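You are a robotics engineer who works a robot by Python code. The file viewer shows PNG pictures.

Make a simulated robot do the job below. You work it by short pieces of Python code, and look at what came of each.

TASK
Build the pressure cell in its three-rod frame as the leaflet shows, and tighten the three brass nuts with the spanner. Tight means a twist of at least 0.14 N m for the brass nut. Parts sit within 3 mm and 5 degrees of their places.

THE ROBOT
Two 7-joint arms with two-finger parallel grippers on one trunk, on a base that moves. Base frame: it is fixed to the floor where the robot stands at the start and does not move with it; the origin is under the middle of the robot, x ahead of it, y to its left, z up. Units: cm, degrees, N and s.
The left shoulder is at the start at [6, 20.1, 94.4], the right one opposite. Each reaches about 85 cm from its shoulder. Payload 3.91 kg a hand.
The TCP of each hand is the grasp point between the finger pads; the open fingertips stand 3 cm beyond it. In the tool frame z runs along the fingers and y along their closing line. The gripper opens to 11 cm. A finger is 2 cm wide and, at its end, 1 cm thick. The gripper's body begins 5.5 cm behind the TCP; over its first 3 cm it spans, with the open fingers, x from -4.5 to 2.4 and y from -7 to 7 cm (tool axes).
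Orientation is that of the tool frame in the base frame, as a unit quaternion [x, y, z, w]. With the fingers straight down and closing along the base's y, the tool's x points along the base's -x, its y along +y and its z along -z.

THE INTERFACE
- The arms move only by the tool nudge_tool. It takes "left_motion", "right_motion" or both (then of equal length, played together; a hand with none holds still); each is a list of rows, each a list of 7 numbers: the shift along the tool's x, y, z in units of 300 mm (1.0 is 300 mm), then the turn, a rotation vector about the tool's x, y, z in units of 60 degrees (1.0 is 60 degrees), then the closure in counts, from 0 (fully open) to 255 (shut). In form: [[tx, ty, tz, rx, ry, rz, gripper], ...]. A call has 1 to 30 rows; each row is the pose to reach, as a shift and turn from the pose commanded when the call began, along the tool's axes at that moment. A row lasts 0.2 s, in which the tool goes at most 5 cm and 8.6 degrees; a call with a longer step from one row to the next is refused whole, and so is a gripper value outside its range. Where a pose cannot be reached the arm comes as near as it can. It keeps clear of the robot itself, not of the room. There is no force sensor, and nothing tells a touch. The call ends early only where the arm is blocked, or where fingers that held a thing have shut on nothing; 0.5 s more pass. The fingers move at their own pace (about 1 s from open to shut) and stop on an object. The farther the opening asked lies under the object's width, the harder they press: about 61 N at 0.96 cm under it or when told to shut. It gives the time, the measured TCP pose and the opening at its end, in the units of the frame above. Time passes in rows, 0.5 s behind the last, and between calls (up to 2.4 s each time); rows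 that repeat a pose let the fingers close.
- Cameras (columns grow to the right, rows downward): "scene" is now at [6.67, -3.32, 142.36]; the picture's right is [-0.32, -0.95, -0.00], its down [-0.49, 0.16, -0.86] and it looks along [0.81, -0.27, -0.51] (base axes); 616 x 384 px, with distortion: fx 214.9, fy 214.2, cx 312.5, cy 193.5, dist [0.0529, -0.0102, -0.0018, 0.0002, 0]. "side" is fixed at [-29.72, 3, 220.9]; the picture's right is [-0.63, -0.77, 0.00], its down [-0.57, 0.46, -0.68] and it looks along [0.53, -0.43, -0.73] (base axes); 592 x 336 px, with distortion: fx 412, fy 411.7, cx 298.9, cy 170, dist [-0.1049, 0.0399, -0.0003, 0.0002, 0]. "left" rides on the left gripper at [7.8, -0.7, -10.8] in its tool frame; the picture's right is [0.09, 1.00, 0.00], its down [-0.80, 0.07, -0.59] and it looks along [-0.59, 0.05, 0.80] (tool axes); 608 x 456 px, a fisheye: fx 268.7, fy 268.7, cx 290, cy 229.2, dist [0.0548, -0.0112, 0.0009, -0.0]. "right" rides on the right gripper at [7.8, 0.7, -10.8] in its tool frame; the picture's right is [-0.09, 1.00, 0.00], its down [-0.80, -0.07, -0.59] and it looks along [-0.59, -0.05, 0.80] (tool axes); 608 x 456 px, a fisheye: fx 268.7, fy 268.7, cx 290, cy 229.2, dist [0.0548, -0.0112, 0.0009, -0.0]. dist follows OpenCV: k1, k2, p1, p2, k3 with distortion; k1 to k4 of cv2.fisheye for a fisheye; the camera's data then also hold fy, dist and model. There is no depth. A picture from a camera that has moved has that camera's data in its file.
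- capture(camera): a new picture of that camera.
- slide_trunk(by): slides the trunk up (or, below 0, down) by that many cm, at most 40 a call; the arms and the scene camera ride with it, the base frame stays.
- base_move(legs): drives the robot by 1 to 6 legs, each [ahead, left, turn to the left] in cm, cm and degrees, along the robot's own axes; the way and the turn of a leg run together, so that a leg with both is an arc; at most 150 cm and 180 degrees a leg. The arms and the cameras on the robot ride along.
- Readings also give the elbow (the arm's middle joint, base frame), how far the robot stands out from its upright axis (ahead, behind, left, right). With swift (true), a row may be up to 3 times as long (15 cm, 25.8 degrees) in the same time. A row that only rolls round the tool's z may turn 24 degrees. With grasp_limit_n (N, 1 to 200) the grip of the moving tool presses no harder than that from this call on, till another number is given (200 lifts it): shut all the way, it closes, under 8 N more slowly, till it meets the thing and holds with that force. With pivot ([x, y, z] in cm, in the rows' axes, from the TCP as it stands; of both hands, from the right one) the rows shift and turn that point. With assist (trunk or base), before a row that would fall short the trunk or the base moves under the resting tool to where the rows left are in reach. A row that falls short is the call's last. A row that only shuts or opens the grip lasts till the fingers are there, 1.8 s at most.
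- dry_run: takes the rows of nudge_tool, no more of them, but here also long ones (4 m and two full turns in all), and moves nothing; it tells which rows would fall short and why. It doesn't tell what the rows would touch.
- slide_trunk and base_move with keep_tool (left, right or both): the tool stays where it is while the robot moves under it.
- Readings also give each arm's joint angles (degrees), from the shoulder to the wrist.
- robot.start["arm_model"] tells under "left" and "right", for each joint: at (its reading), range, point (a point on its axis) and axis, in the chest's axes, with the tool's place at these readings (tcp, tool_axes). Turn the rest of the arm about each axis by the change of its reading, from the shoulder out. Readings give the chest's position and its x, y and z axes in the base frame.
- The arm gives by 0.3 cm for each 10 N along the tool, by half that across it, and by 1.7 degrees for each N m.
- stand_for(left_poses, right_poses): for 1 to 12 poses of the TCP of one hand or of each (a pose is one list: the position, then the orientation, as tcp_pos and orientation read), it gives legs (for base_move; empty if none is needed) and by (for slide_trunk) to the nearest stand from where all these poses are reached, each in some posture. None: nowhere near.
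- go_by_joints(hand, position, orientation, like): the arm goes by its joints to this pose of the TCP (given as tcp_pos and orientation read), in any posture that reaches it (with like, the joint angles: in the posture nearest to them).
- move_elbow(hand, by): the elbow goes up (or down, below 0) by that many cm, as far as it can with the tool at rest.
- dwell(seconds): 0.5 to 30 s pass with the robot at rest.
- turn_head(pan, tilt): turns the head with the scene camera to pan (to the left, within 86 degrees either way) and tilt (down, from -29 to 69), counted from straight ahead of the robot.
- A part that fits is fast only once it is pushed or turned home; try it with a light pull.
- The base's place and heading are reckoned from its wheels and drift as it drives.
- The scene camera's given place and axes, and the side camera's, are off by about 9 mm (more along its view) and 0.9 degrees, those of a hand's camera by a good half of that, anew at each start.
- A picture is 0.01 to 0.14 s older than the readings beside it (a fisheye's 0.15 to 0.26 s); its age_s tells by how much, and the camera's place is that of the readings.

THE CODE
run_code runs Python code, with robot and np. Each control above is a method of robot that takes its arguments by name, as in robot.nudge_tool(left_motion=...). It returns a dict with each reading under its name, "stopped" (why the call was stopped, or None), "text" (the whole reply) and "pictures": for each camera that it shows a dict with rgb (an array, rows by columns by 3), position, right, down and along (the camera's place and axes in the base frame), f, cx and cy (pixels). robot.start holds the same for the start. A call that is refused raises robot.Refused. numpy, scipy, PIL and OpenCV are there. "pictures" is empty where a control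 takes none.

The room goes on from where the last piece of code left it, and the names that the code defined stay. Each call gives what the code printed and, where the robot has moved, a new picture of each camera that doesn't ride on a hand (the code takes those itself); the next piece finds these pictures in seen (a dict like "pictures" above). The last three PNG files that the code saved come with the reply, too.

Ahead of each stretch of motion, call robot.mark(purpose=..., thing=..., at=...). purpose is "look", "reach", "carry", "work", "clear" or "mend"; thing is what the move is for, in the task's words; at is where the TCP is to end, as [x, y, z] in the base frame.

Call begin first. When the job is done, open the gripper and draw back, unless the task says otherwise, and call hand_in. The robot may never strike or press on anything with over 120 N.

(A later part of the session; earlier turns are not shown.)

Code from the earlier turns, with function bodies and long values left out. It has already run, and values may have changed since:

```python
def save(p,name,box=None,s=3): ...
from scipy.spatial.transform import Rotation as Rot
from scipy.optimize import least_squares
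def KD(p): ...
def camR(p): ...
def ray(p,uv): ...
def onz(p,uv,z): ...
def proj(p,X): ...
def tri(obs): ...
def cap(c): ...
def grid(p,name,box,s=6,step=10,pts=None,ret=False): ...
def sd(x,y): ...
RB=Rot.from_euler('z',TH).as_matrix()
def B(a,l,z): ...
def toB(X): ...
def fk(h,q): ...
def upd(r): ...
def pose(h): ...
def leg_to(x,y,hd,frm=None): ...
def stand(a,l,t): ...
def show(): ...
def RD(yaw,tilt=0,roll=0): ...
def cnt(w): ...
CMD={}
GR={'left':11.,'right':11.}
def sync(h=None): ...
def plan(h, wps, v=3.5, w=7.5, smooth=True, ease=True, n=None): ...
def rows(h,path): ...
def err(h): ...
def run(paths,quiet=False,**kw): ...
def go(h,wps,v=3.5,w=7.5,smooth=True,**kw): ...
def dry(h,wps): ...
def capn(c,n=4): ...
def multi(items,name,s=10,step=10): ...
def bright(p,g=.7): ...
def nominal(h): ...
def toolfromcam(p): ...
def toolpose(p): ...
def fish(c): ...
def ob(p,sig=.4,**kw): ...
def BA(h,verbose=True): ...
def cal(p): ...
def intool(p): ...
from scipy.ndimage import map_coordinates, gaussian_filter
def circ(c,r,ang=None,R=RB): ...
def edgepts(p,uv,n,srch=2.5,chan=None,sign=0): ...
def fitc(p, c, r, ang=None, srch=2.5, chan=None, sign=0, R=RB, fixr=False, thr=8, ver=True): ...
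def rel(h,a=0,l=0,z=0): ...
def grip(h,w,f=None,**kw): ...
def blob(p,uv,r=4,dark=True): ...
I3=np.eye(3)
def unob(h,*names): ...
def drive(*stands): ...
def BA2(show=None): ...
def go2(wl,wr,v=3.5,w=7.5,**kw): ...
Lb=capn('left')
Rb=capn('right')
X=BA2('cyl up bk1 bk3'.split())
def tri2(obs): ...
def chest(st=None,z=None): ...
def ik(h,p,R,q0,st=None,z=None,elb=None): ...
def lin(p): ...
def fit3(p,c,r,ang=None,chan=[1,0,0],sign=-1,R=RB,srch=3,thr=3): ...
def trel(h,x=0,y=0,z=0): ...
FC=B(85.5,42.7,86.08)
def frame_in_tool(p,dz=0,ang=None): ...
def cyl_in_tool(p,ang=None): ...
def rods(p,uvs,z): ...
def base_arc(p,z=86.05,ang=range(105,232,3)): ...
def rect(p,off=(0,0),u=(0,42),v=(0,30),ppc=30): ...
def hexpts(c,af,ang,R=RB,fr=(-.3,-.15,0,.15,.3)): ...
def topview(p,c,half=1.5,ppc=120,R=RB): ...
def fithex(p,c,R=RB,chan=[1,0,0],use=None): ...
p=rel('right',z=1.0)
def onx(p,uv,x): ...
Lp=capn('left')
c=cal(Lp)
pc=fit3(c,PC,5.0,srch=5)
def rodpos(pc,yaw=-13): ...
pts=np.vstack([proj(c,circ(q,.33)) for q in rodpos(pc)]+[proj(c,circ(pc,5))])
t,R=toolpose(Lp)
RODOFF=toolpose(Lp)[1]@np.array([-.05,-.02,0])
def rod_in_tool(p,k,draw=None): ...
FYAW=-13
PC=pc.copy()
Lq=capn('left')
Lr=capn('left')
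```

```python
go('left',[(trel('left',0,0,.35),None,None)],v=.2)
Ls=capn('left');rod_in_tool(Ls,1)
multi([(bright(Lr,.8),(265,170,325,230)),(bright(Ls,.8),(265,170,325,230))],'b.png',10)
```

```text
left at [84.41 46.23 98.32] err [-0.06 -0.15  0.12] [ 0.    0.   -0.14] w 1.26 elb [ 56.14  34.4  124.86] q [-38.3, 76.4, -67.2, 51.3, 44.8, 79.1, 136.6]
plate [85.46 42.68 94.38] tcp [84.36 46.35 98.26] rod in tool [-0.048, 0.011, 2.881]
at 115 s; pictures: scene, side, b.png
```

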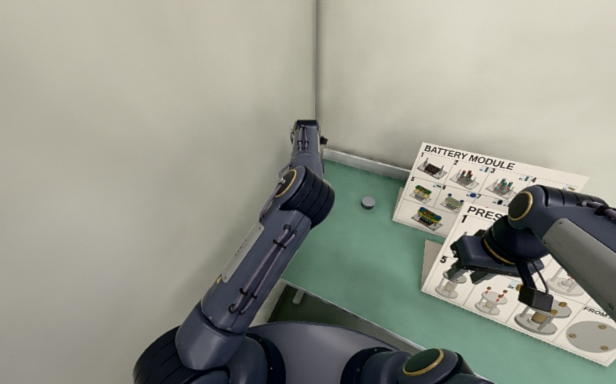

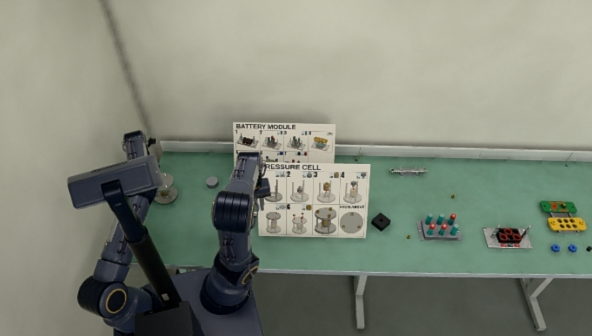

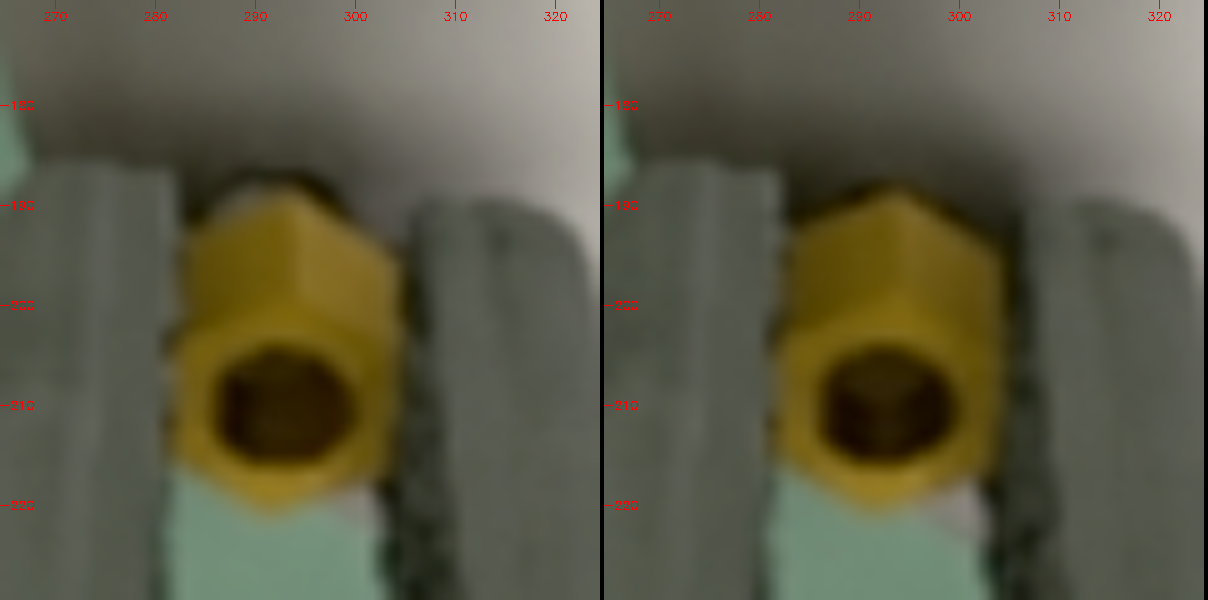

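```python
def yaw_of(R): x=-toB(R[:,0]);return np.degrees(np.arctan2(x[1],x[0]))
def rollpath(h,deg,step=20,feed=0,off=(0,0),g=None,start=None,shift=np.zeros(3)):
    p0,R0=start or CMD[h];o=np.r_[off,0.];n=int(np.ceil(abs(deg)/step));out=[]
    for i in range(1,n+1):
        R=R0@Rot.from_euler('z',deg*i/n,degrees=True).as_matrix();out.append((p0+R0@o-R@o+(R0[:,2]*feed+shift)*i/n,R,GR[h] if g is None else g))
    return out
robot.mark(purpose='work',thing='first brass nut',at=(CMD['left'][0]-[0,0,.4]).tolist())
try: run({'left':rollpath('left',180,15,.06,(-.07,0))})
except robot.Refused as e: print(e)
Lt=capn('left');rod_in_tool(Lt,1)
multi([(bright(Ls,.8),(265,170,325,230)),(bright(Lt,.8),(265,170,325,230))],'b.png',10)
multi([(bright(Lt,.9),(130,110,350,290),Lt['pts'])],'a.png',5)
```

```text
left at [84.35 46.52 98.23] err [0.01 0.1  0.09] [-0.2  -0.15  0.02] w 1.25 elb [ 55.19  40.71 128.51] q [-29.9, 66.4, -36.2, 51.6, 14.1, 71.9, -31.1]
plate [85.34 42.64 94.35] tcp [84.45 46.48 98.17] rod in tool [0.203, -0.231, 2.824]
at 118 s; pictures: scene, side, b.png, a.png
```

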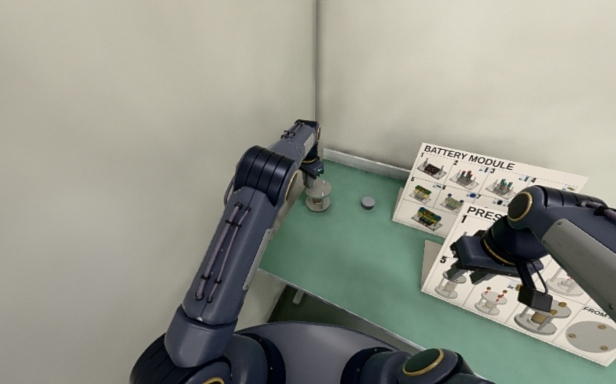

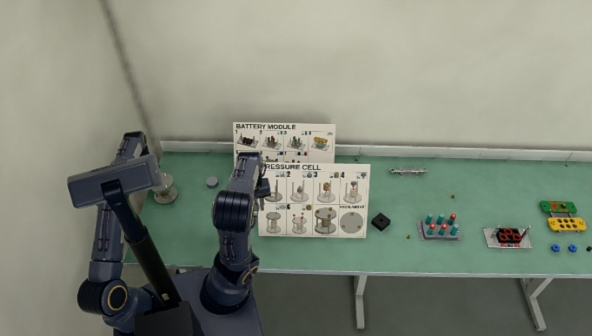

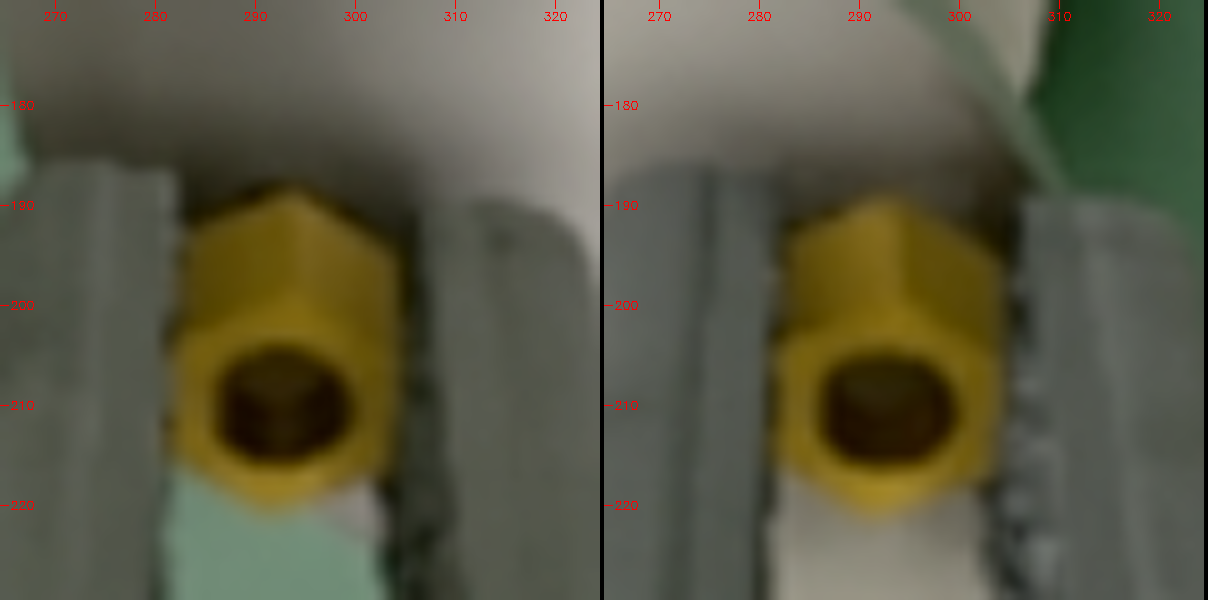

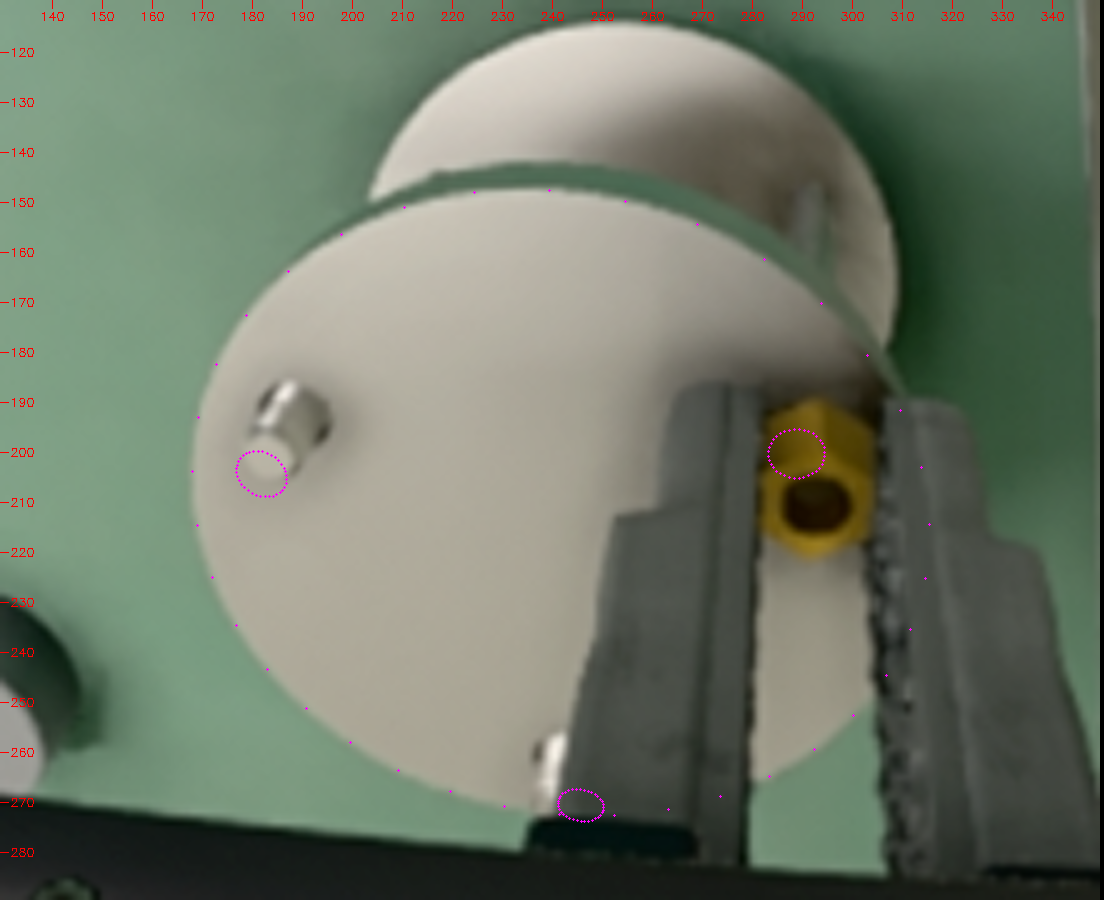

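```python
c=cal(Lt);pc=fit3(c,PC,5.0,ang=range(110,330,4),srch=5);t,R=toolpose(Lt)
for nm,q,a0 in (('A',onz(c,(183,201.7),pc[2]+1),240),('B',t+R@np.array([-.1,0,2.8]),120)):
    d=toB(q-pc);print(nm,toB(q),np.hypot(*d[:2]),(np.degrees(np.arctan2(d[1],d[0]))-a0+180)%360-180)
print(toB(pc),(pc-t)@R)
multi([(bright(Lt,.9),(160,170,210,220)),(bright(Ls,.9),(370,170,420,220),Ls['pts'])],'a.png',12)
```

```text
A [82.54 40.06 95.36] 3.80857768824 -17.19564499934171
B [84.55 46.44 95.37] 3.8645961958327635 -18.21560153269104
[85.34 42.65 94.36] [-2.13 -3.28  3.83]
at 118 s; pictures: a.png
```

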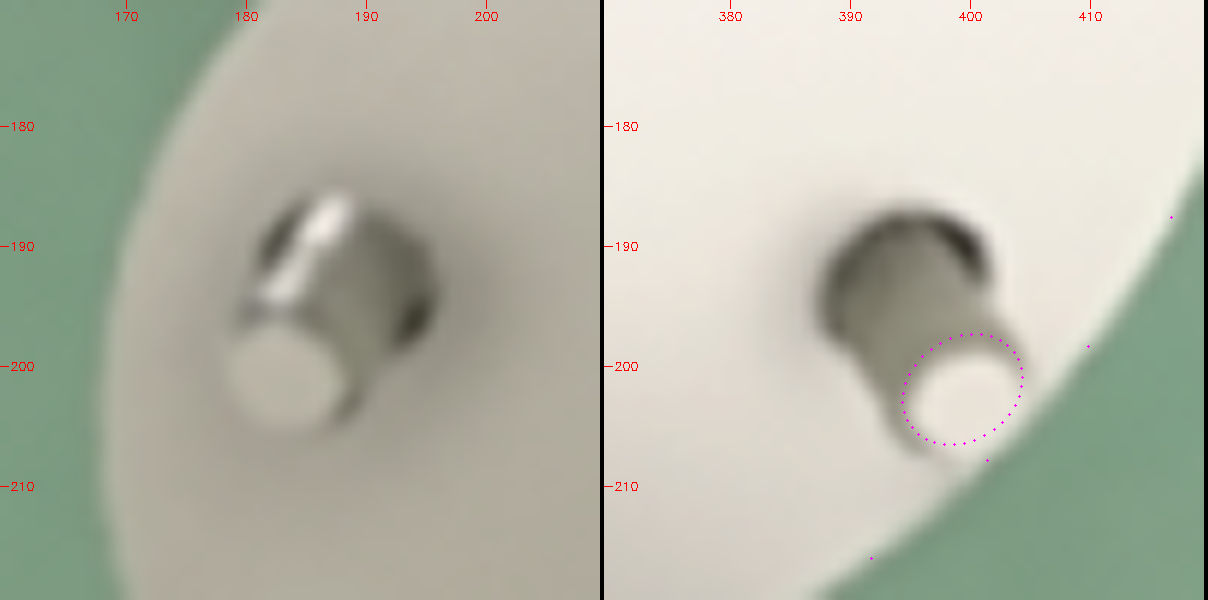

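```python
XR=dict(X);FYAW=-17.7
fithex(cal(Lb),XR['nut2']+[0,0,.25]);fithex(cal(Rb),XR['nut3']+[0,0,.25])
robot.mark(purpose='clear',thing='first brass nut',at=B(61,38,105).tolist())
p=rel('left',z=.12);R=CMD['left'][1]
run({'left':[(p,R,0),(p,R,2.8),(p,R,2.8)]})
Lu=capn('left')
go2([(rel('left',z=4),None,None),(B(76,42,105),RD(-5),None),(B(61,38,105),RD(10),None)],[(B(70,13,110),RD(15),2.8)],v=3)
robot.mark(purpose='reach',thing='second and third brass nuts',at=B(67.2,-57,88.3).tolist())
drive((26.5,5,4),(27,-59,2))
La2=capn('left');Ra2=capn('right');save(np.hstack([La2['rgb'],Ra2['rgb']])[:320],'a.png',s=1.6)
multi([(bright(Lu,.85),(255,165,335,235))],'b.png',10)
```

```text
hex [ 67.41 -57.06  86.13] af 1.28 normal 8.4 n 30 cost 0.37
Traceback (most recent call last):
  File "code65", line 3, in <module>
    fithex(cal(Lb),XR['nut2']+[0,0,.25]);fithex(cal(Rb),XR['nut3']+[0,0,.25])
                                         ~~~~~~^^^^^^^^^^^^^^^^^^^^^^^^^^^^^^
  File "code55", line 17, in fithex
    e,s=edgepts(lin(p),uv,n,1.6,chan,-1);ok=s>2;Q=onz(p,e[ok],c[2])
                                                  ~~~^^^^^^^^^^^^^^
  File "code2", line 14, in onz
    d=ray(p,uv);o=np.array(p['position'])
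  File "code2", line 9, in ray
    n=(cv2.fisheye.undistortPoints(a,K,D) if p['model']=='fisheye' else cv2.undistortPoints(a,K,D)).reshape(-1,2)
      ^^^^^^^^^^^^^^^^^^^^^^^^^^^^^^^^^^^^^^^^^^^^^^^^^^^^^^^^^^^^^^^^^^^^^^^^^^^^^^^^^^^^^^^^^^^^^^^^^^^^^
AttributeError: 'NoneType' object has no attribute 'reshape'
at 118 s; pictures: none, as the robot has not moved
```

```python
def hexang(p,c,R=RB,ver=True):
    # template fit of a bright-brass hexagonal ring on the rectified top face
    ppc=40;im=topview(p,c,1.1,ppc,R).astype(float);f=im[...,0]-.6*im[...,1]-.4*im[...,2]
    g=np.arange(-1.1,1.1,1/ppc);U,V=np.meshgrid(g,g);x,y=-V,-U
    def res(q):
        a=np.radians(q[2]+60*np.arange(6));d=np.max([(x-q[0])*np.cos(k)+(y-q[1])*np.sin(k) for k in a],0);r=np.hypot(x-q[0],y-q[1])
        m=gaussian_filter(np.clip((q[3]/2-d)*ppc+.5,0,1)*np.clip((r-.41)*ppc+.5,0,1),2.5);hole=gaussian_filter(np.clip((.41-r)*ppc+.5,0,1),2.5)
        A=np.c_[m.ravel(),hole.ravel(),np.ones(m.size),x.ravel(),y.ravel()];return A@np.linalg.lstsq(A,f.ravel(),rcond=None)[0]-f.ravel()
    o=min([least_squares(res,[0,0,a0,1.3],x_scale=[.1,.1,10,.1],diff_step=None,max_nfev=25) for a0 in(5,25,45)],key=lambda o:o.cost)
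    cc=np.asarray(c)+R@np.r_[o.x[:2],0]
    if ver: print('hexT',(cc@R).round(2),'normal',(o.x[2]%60).round(1),'af',o.x[3].round(2))
    return cc,o.x[2]%60
hexang(cal(Lb),XR['nut2']+[0,0,.1]);hexang(cal(Rb),XR['nut3']+[0,0,.1])
robot.mark(purpose='clear',thing='first brass nut',at=B(61,38,105).tolist())
p=rel('left',z=.12);R=CMD['left'][1]
run({'left':[(p,R,0),(p,R,2.8),(p,R,2.8)]})
Lu=capn('left')
go2([(rel('left',z=4),None,None),(B(76,42,105),RD(-5),None),(B(61,38,105),RD(10),None)],[(B(70,13,110),RD(15),2.8)],v=3)
robot.mark(purpose='reach',thing='second and third brass nuts',at=B(67.2,-57,88.3).tolist())
drive((26.5,5,4),(27,-59,2))
La2=capn('left');Ra2=capn('right');save(np.hstack([La2['rgb'],Ra2['rgb']])[:320],'a.png',s=1.6)
multi([(bright(Lu,.85),(255,165,335,235))],'b.png',10)
```

```text
hexT [ 67.39 -57.06  85.98] normal 8.1 af 1.39
hexT [ 88.32 -79.34  85.93] normal 11.3 af 1.42
left at [84.19 46.26 98.14] err [-0.15 -0.16 -0.12] [-0.09 -0.13  0.02] w 2.83 elb [ 54.92  40.66 128.05] q [-30.0, 66.3, -36.2, 52.0, 14.1, 71.7, -31.2]
left at [ 60.91  38.01 104.88] err [-0.09  0.01 -0.12] [-0.16 -0.2  -0.12] w 2.83 elb [ 34.43  36.18 142.57] q [-72.1, 35.2, -55.0, 109.6, 11.4, 56.4, 5.3]
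right at [ 70.07  12.94 110.  ] err [ 0.07 -0.06  0.  ] [-0.22  0.4   0.07] w 2.89 elb [ 50.96 -10.9  138.57] q [42.4, 16.7, 63.5, 108.2, -34.7, 75.7, 36.9]
base [ 27.44 -58.7 ] 2.3 chest z 110.46 t 126.4
left tcp [ 64.6  -51.71 105.02] w 2.83 x [-0.994, 0.11, -0.001] z [0.001, -0.002, -1.0] elb [ 38.67 -45.98 142.45] q [-72.0, 35.3, -54.9, 109.4, 11.5, 56.5, 5.3]
right tcp [ 66.49 -78.18 110.02] w 2.89 x [-1.0, 0.02, 0.003] z [-0.003, 0.001, -1.0] elb [ 41.79 -95.32 138.42] q [42.4, 16.6, 63.6, 108.2, -34.7, 75.6, 36.8]
at 126 s; pictures: scene, side, a.png, b.png
```

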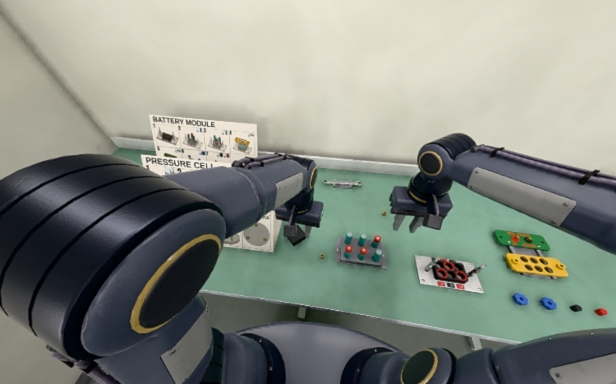

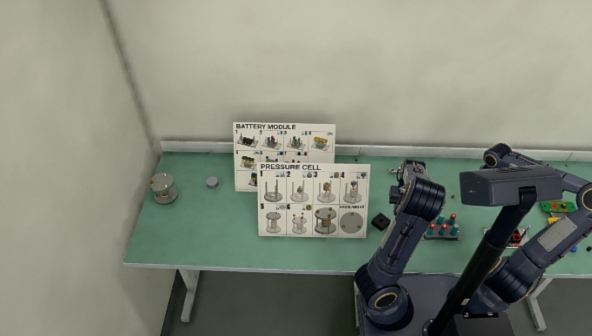

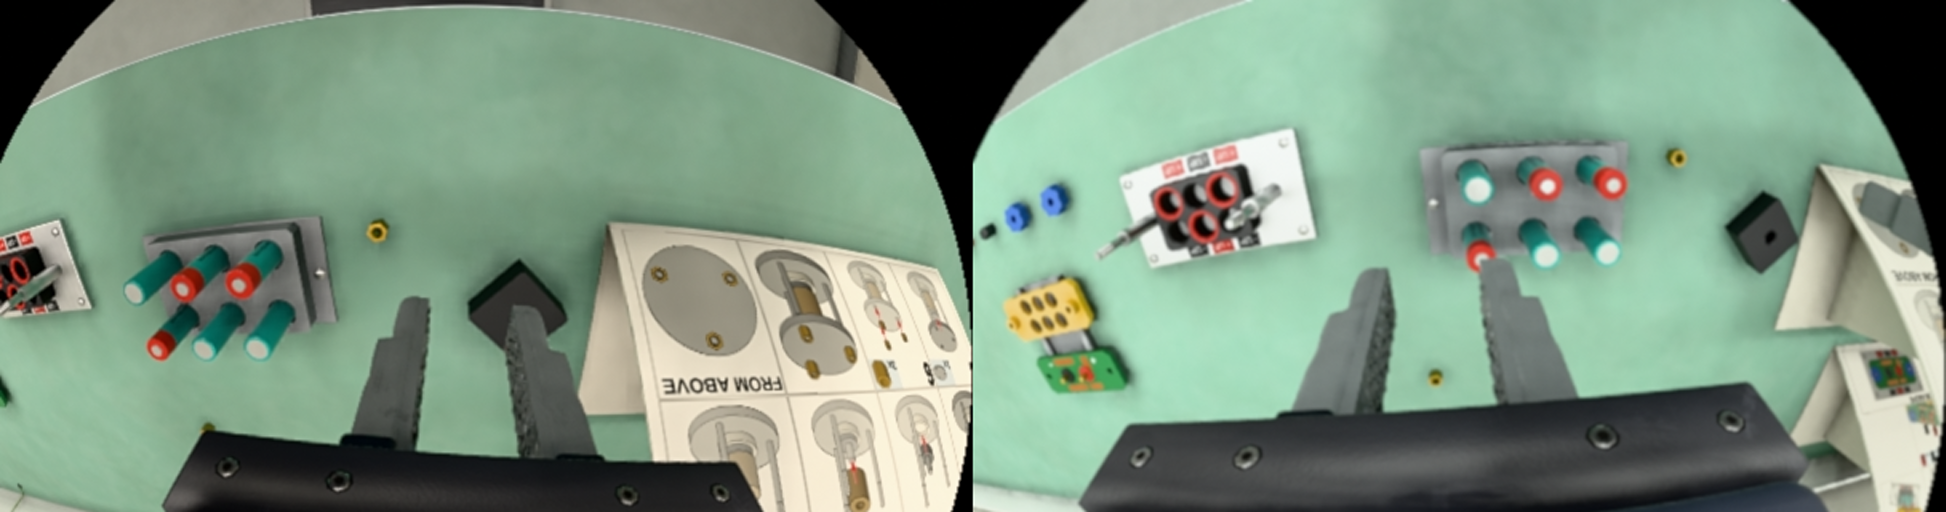

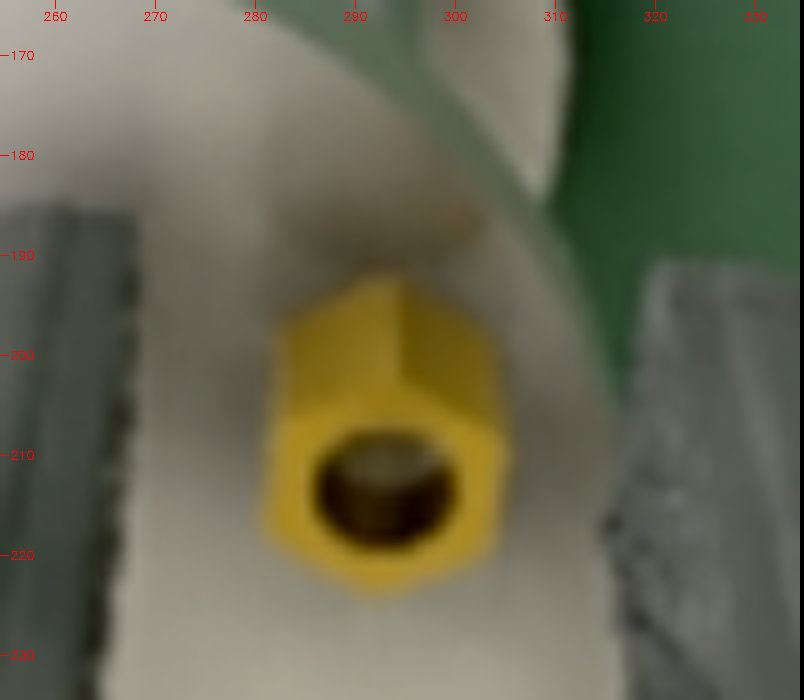

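```python
n2=onz(cal(La2),blob(La2,(235.5,144.5),4),86.0);n3=onz(cal(Ra2),blob(Ra2,(288.7,237.3),3),86.05);print(toB(n2),toB(n3),toB(onz(cal(Ra2),blob(Ra2,(440.5,98.5),3),86.05)))
print('battery',toB(tri([(cal(La2),(149,178)),(cal(Ra2),(400,115))])[0]))
hexang(cal(La2),n2)
go2([(n2+[0,0,12],RD(38),None),(n2+[0,0,6],None,None)],[(n3+B(-2,0,13),RD(41),None),(n3+[0,0,6],None,None)],v=3)
Lb2=capn('left');Rb2=capn('right')
def nut_in_tool(p,n,r=7):
    c=cal(p);u=blob(p,proj(c,n),r);n_,ang=hexang(c,onz(c,u,n[2]));t,R=toolpose(p);v=(n_-t)@R;da=(ang-yaw_of(R)-90+30)%60-30;print('in tool',v,'dyaw',round(da,1));return v,da
vl,dl=nut_in_tool(Lb2,n2);vr,dr=nut_in_tool(Rb2,n3)
multi([(bright(Lb2,.85),(240,130,340,230)),(Rb2,(240,110,400,270))],'b.png',6)
```

```text
[ 66.14 -58.15  86.  ] [ 87.22 -80.8   86.05] [ 66.33 -58.08  86.05]
battery [ 66.97 -66.41  92.23]
hexT [ 66.11 -58.15  86.  ] normal 9.0 af 1.47
left at [ 66.3  -58.15  91.9 ] err [ 0.15 -0.   -0.1 ] [ 0.18  0.15 -0.12] w 2.83 elb [ 44.56 -57.93 134.94] q [-67.6, 60.7, -48.6, 106.8, 36.6, 43.3, 38.5]
right at [ 87.15 -80.79  91.94] err [-0.07  0.01 -0.11] [ 0.18  0.31 -0.14] w 2.89 elb [ 61.23 -96.07 120.97] q [27.9, 61.8, 48.3, 70.9, -64.9, 75.4, -9.9]
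hexT [ 66.27 -57.89  86.  ] normal 7.1 af 1.39
in tool [-0.13  0.15  5.97] dyaw -0.8
hexT [ 86.99 -80.51  86.05] normal 11.8 af 1.39
in tool [-0.09  0.27  5.95] dyaw 0.9
at 129 s; pictures: scene, side, b.png
```

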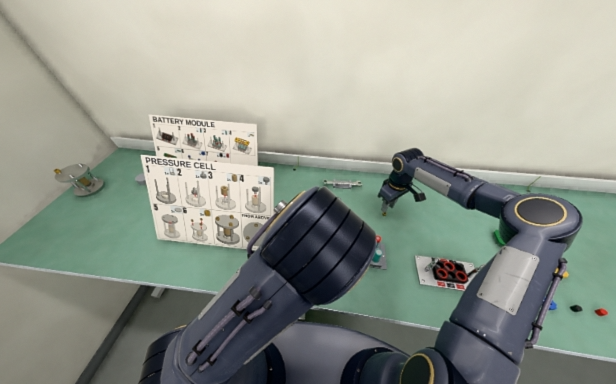

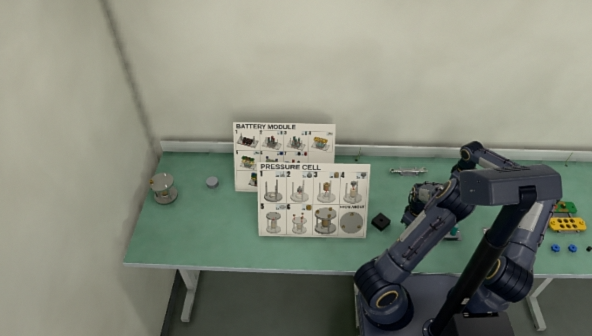

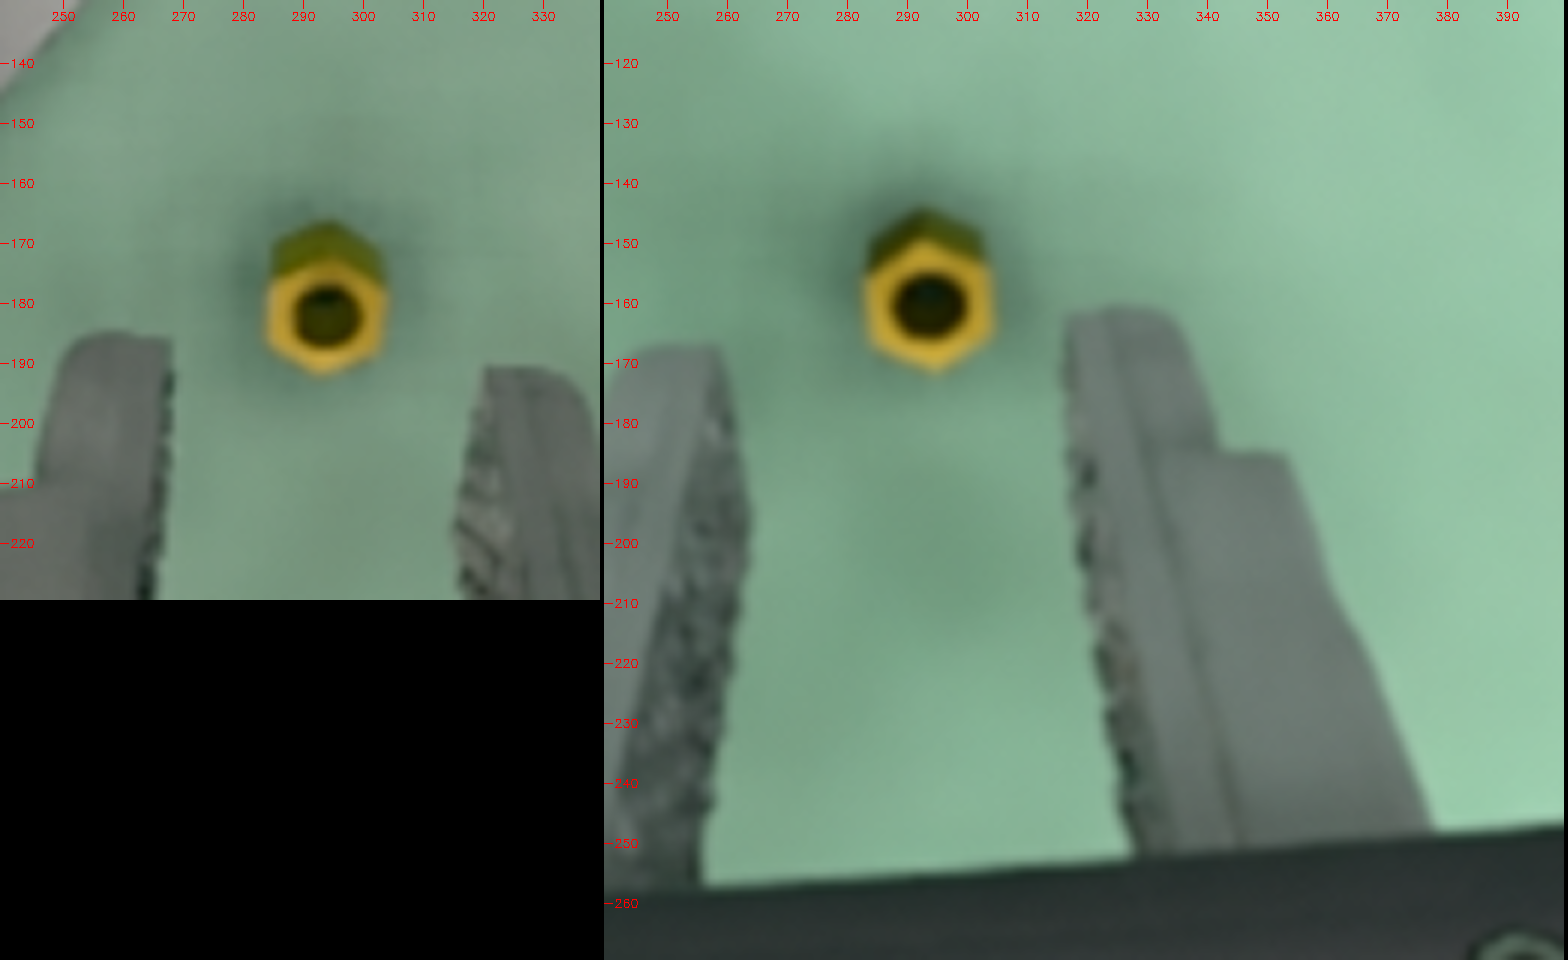

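```python
go2([(trel('left',vl[0],vl[1],2),RD(37.5),None),(trel('left',vl[0],vl[1],3.72),None,None)],[(trel('right',vr[0],vr[1],2),RD(41.7),None),(trel('right',vr[0],vr[1],3.72),None,None)],v=1.2)
Lc2=capn('left');Rc2=capn('right')
ok=True
for p in (Lc2,Rc2):
    it=intool(p);u=blob(p,proj(it,np.array([0,0,2.25])),8);c_,a_=hexang(it,onz(it,u,2.25),I3);ok&=np.hypot(*c_[:2])<.3
if ok:
    run({h:[(CMD[h][0],CMD[h][1],0)] for h in CMD},grasp_limit_n=10)
    robot.mark(purpose='carry',thing='second and third brass nuts',at=B(83,40,98.3).tolist())
    go2([(rel('left',z=8),None,None),(B(64.6,-52,105),RD(-6),None)],[(rel('right',z=10),None,None),(B(84,-78,105),RD(35),None)],v=3)
    Ld2=capn('left');Rd2=capn('right')
    multi([(bright(Lc2,.85),(255,165,335,235)),(bright(Ld2,.85),(255,165,335,235)),(Rc2,(250,145,330,215)),(Rd2,(250,145,330,215))],'b.png',6);save(Rd2,'a.png',(150,100,500,300),5)
```

```text
left at [ 66.16 -57.95  88.24] err [ 0.01  0.   -0.04] [-0.23  0.1   0.03] w 2.83 elb [ 47.1  -58.35 133.43] q [-63.1, 64.0, -44.1, 107.2, 39.4, 37.5, 35.3]
right at [ 86.89 -80.6   88.32] err [-0.21 -0.07 -0.01] [ 0.18  0.31 -0.27] w 2.89 elb [ 61.68 -96.22 118.58] q [28.6, 65.4, 47.1, 71.3, -67.6, 72.3, -9.2]
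hexT [ 0.09 -0.02  2.25] normal 28.5 af 1.37
hexT [-0.01 -0.05  2.25] normal 29.8 af 1.39
left at [ 66.15 -57.93  88.2 ] err [-0.    0.02 -0.08] [ 0.16 -0.02  0.03] w 1.26 elb [ 46.84 -58.68 133.39] q [-63.4, 64.3, -44.2, 107.1, 39.3, 37.5, 35.6]
right at [ 86.87 -80.58  88.29] err [-0.23 -0.04 -0.04] [0.02 0.32 0.19] w 1.25 elb [ 61.68 -96.22 118.58] q [28.6, 65.3, 47.1, 71.4, -67.6, 72.1, -9.6]
left at [ 64.6  -51.92 104.88] err [ 0.    0.08 -0.12] [0.11 0.03 0.02] w 1.26 elb [ 39.03 -46.13 142.6 ] q [-71.9, 35.1, -54.0, 109.2, 11.0, 56.6, 6.7]
right at [ 84.03 -77.96 104.96] err [ 0.03  0.04 -0.04] [-0.23  0.11  0.13] w 1.26 elb [ 57.72 -95.46 127.36] q [24.4, 49.1, 54.8, 73.8, -57.1, 86.8, -0.9]
at 135 s; pictures: scene, side, b.png, a.png
```

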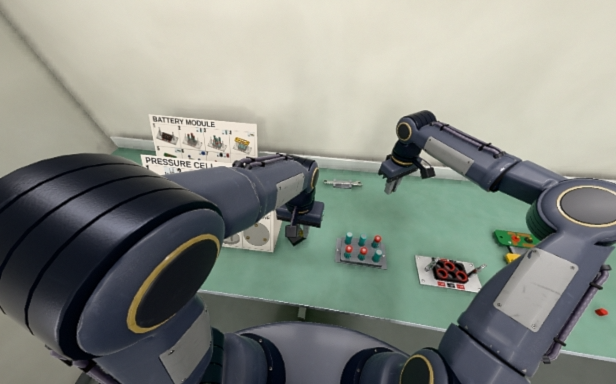

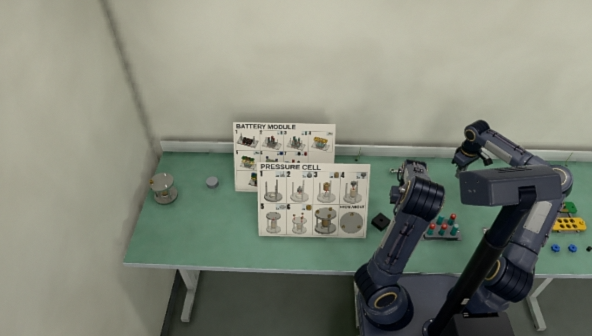

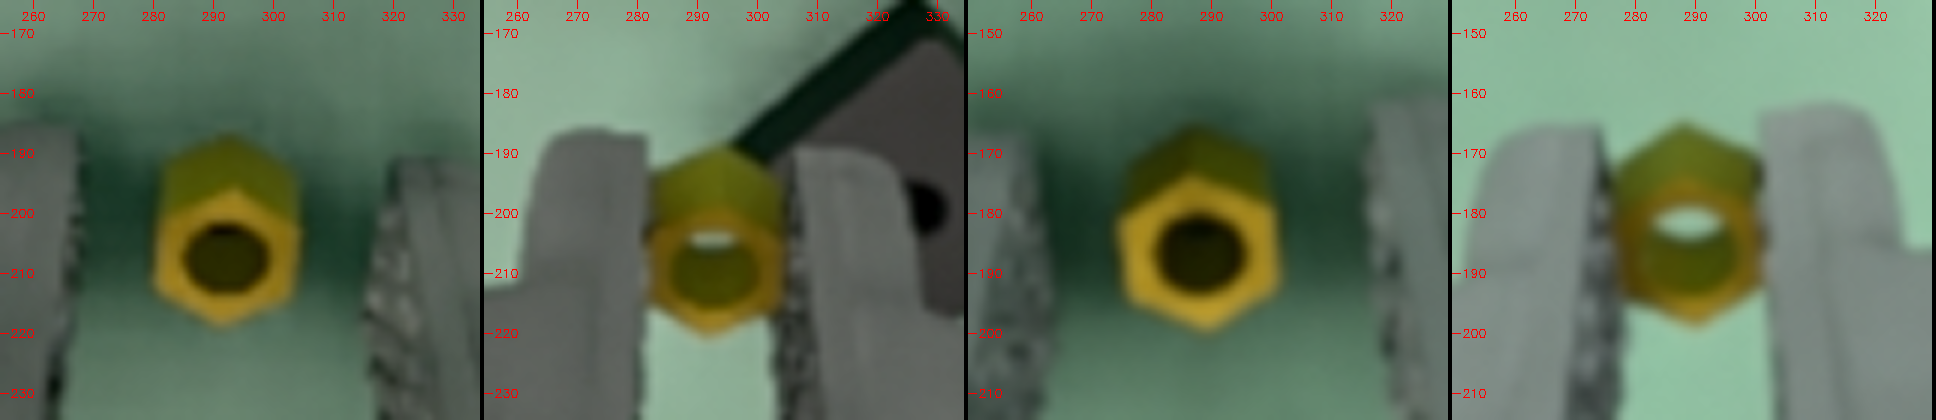

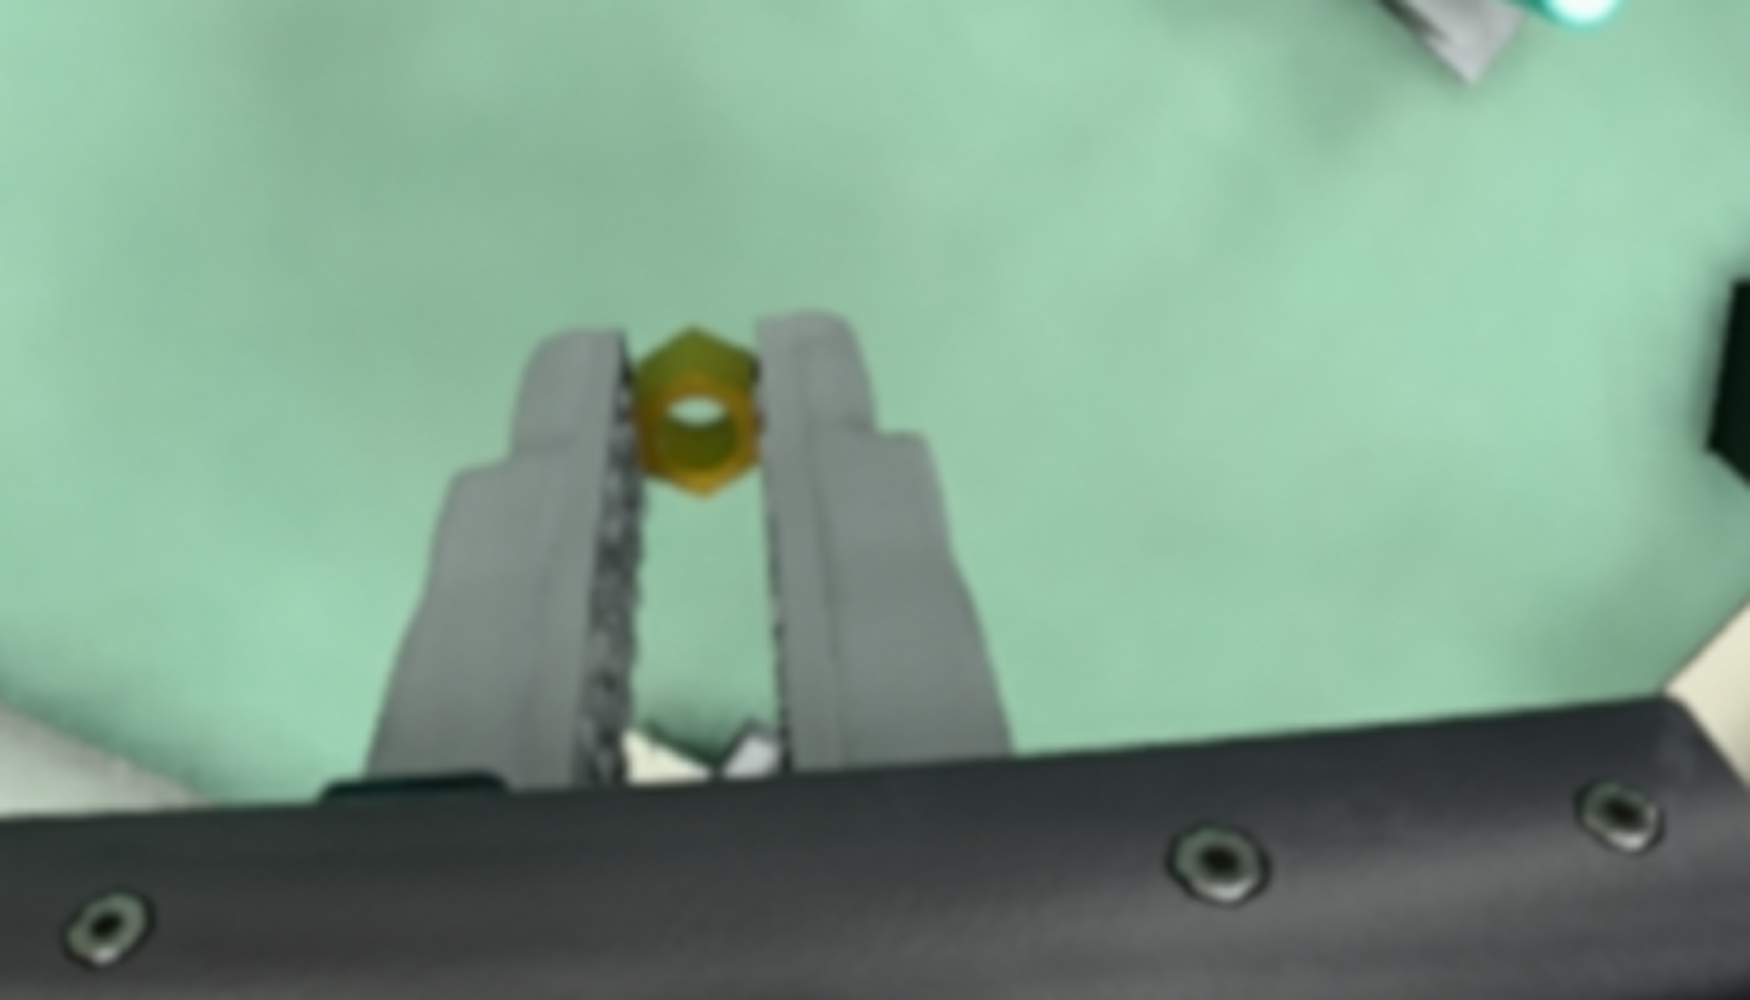

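```python
go('right',[(B(67,-75,110),RD(30),None)])
drive((25.5,5,4),(26,19.7,12))
Le2=capn('left');Re2=capn('right');save(np.hstack([Le2['rgb'],Re2['rgb']])[:320],'a.png',s=1.6)
```

```text
right at [ 66.98 -74.99 109.82] err [-0.02  0.01 -0.18] [0.12 0.23 0.06] w 1.26 elb [ 45.54 -96.82 136.37] q [38.1, 23.7, 68.0, 107.1, -39.9, 79.0, 15.7]
base [26.19 18.36] 11.0 chest z 110.24 t 141.6
left tcp [ 61.8   31.05 104.93] w 1.26 x [-0.999, -0.051, 0.001] z [-0.001, 0.002, -1.0] elb [ 35.47  33.14 142.52] q [-71.8, 35.3, -54.0, 109.1, 11.1, 56.6, 6.7]
right tcp [ 67.71   8.66 109.89] w 1.26 x [-0.778, -0.628, 0.002] z [-0.003, 0.0, -1.0] elb [ 49.85 -16.27 136.31] q [38.2, 23.7, 68.1, 107.1, -39.9, 79.0, 15.6]
at 142 s; pictures: scene, side, a.png
```

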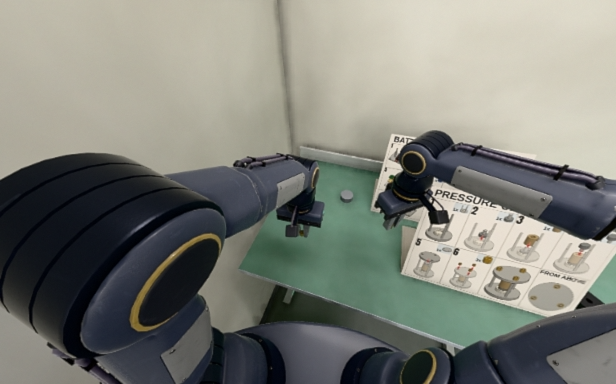

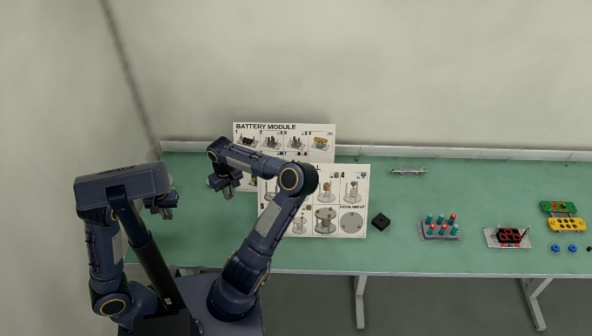

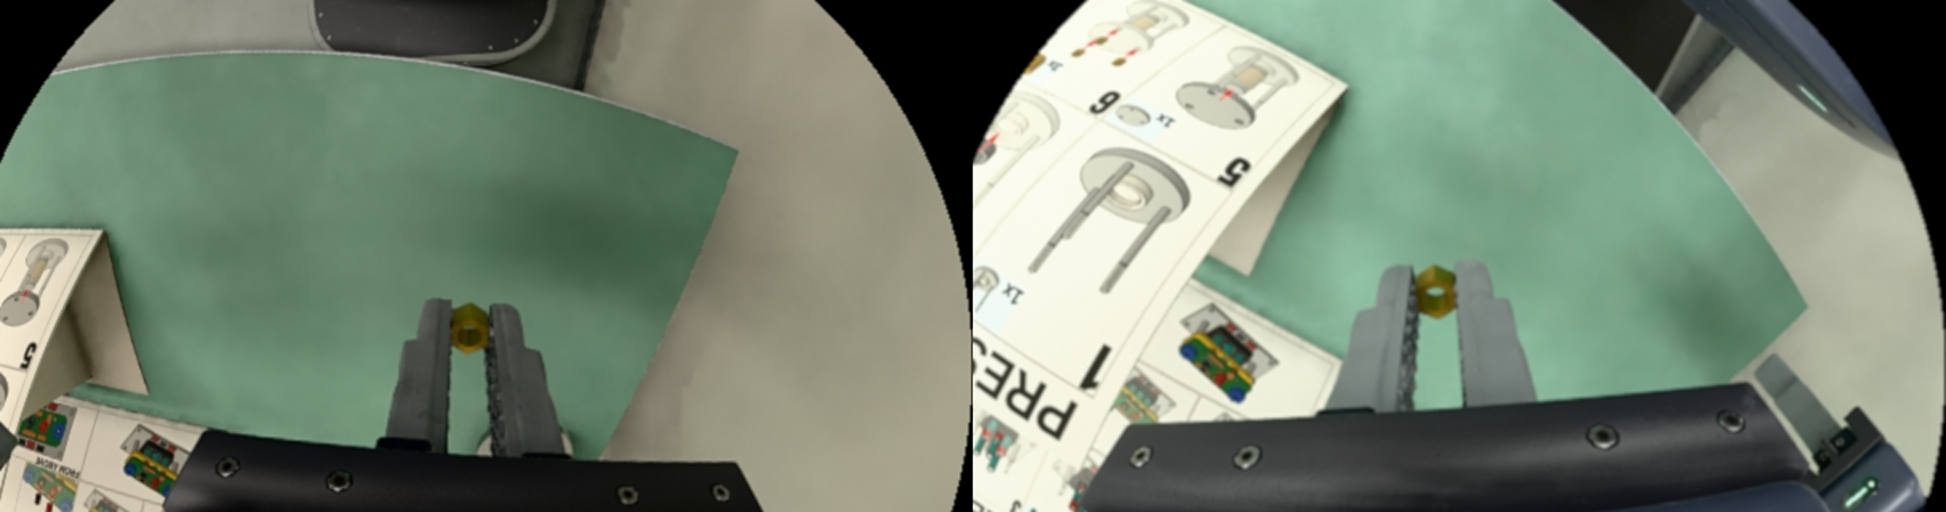

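```python
c=cal(Le2)
d1=toB(onz(c,np.array((103,230))/1.6-.2,84.8))-[66.29,.46,0];d2=toB(onz(c,np.array((738,151))/1.6-.2,84.8))-[52.4,52.02,0];print(d1,d2)
f0=np.array([85.34,42.65])+(d1[:2]+2*d2[:2])/3
b=fitc(lin(c),B(*f0,85.9),5.0,ang=list(range(115,150,3))+list(range(235,260,3))+list(range(180,205,3)),chan=[1,0,0],sign=-1,fixr=True,srch=5)[0];print(f0)
PC=B(*f0,94.4);RODOFF=np.zeros(3)
A_=rodpos(PC,FYAW)[0]
wr=[(B(78,26,107),RD(75),None),(A_+[0,0,7.5],RD(100),None),(A_+[0,0,6.6],None,None)]
dry('right',wr+[(A_+[0,0,2.7],None,None)])
go2([(B(60,38,105),RD(10),None)],wr,v=3)
Rf2=capn('right');rod_in_tool(Rf2,0)
multi([(Rf2,(170,100,370,260),Rf2['pts'])],'b.png',7)
```

```text
[-0.49 -1.4  84.8 ] [ 0.79 -1.15 84.8 ]
  circle [86.215, 40.879, 85.9] r 5.0 n 19 med 0.09 uv [327.32 285.84]
[85.71 41.42]
every row is in reach
left at [ 60.07  38.15 105.03] err [0.07 0.15 0.03] [-0.11 -0.31 -0.01] w 1.26 elb [ 33.98  36.59 143.39] q [-70.2, 28.4, -60.9, 114.6, 6.2, 54.7, 6.8]
right at [ 82.97  38.89 102.06] err [0.08 0.03 0.06] [-0.07  0.15  0.02] w 1.26 elb [ 65.61  12.9  120.21] q [-17.6, 78.3, 52.4, 34.3, -66.1, 94.5, -43.7]
plate [85.94 41.28 94.49] tcp [ 82.96  38.98 102.07] rod in tool [0.29, -0.129, 6.582]
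at 146 s; pictures: scene, side, b.png
```

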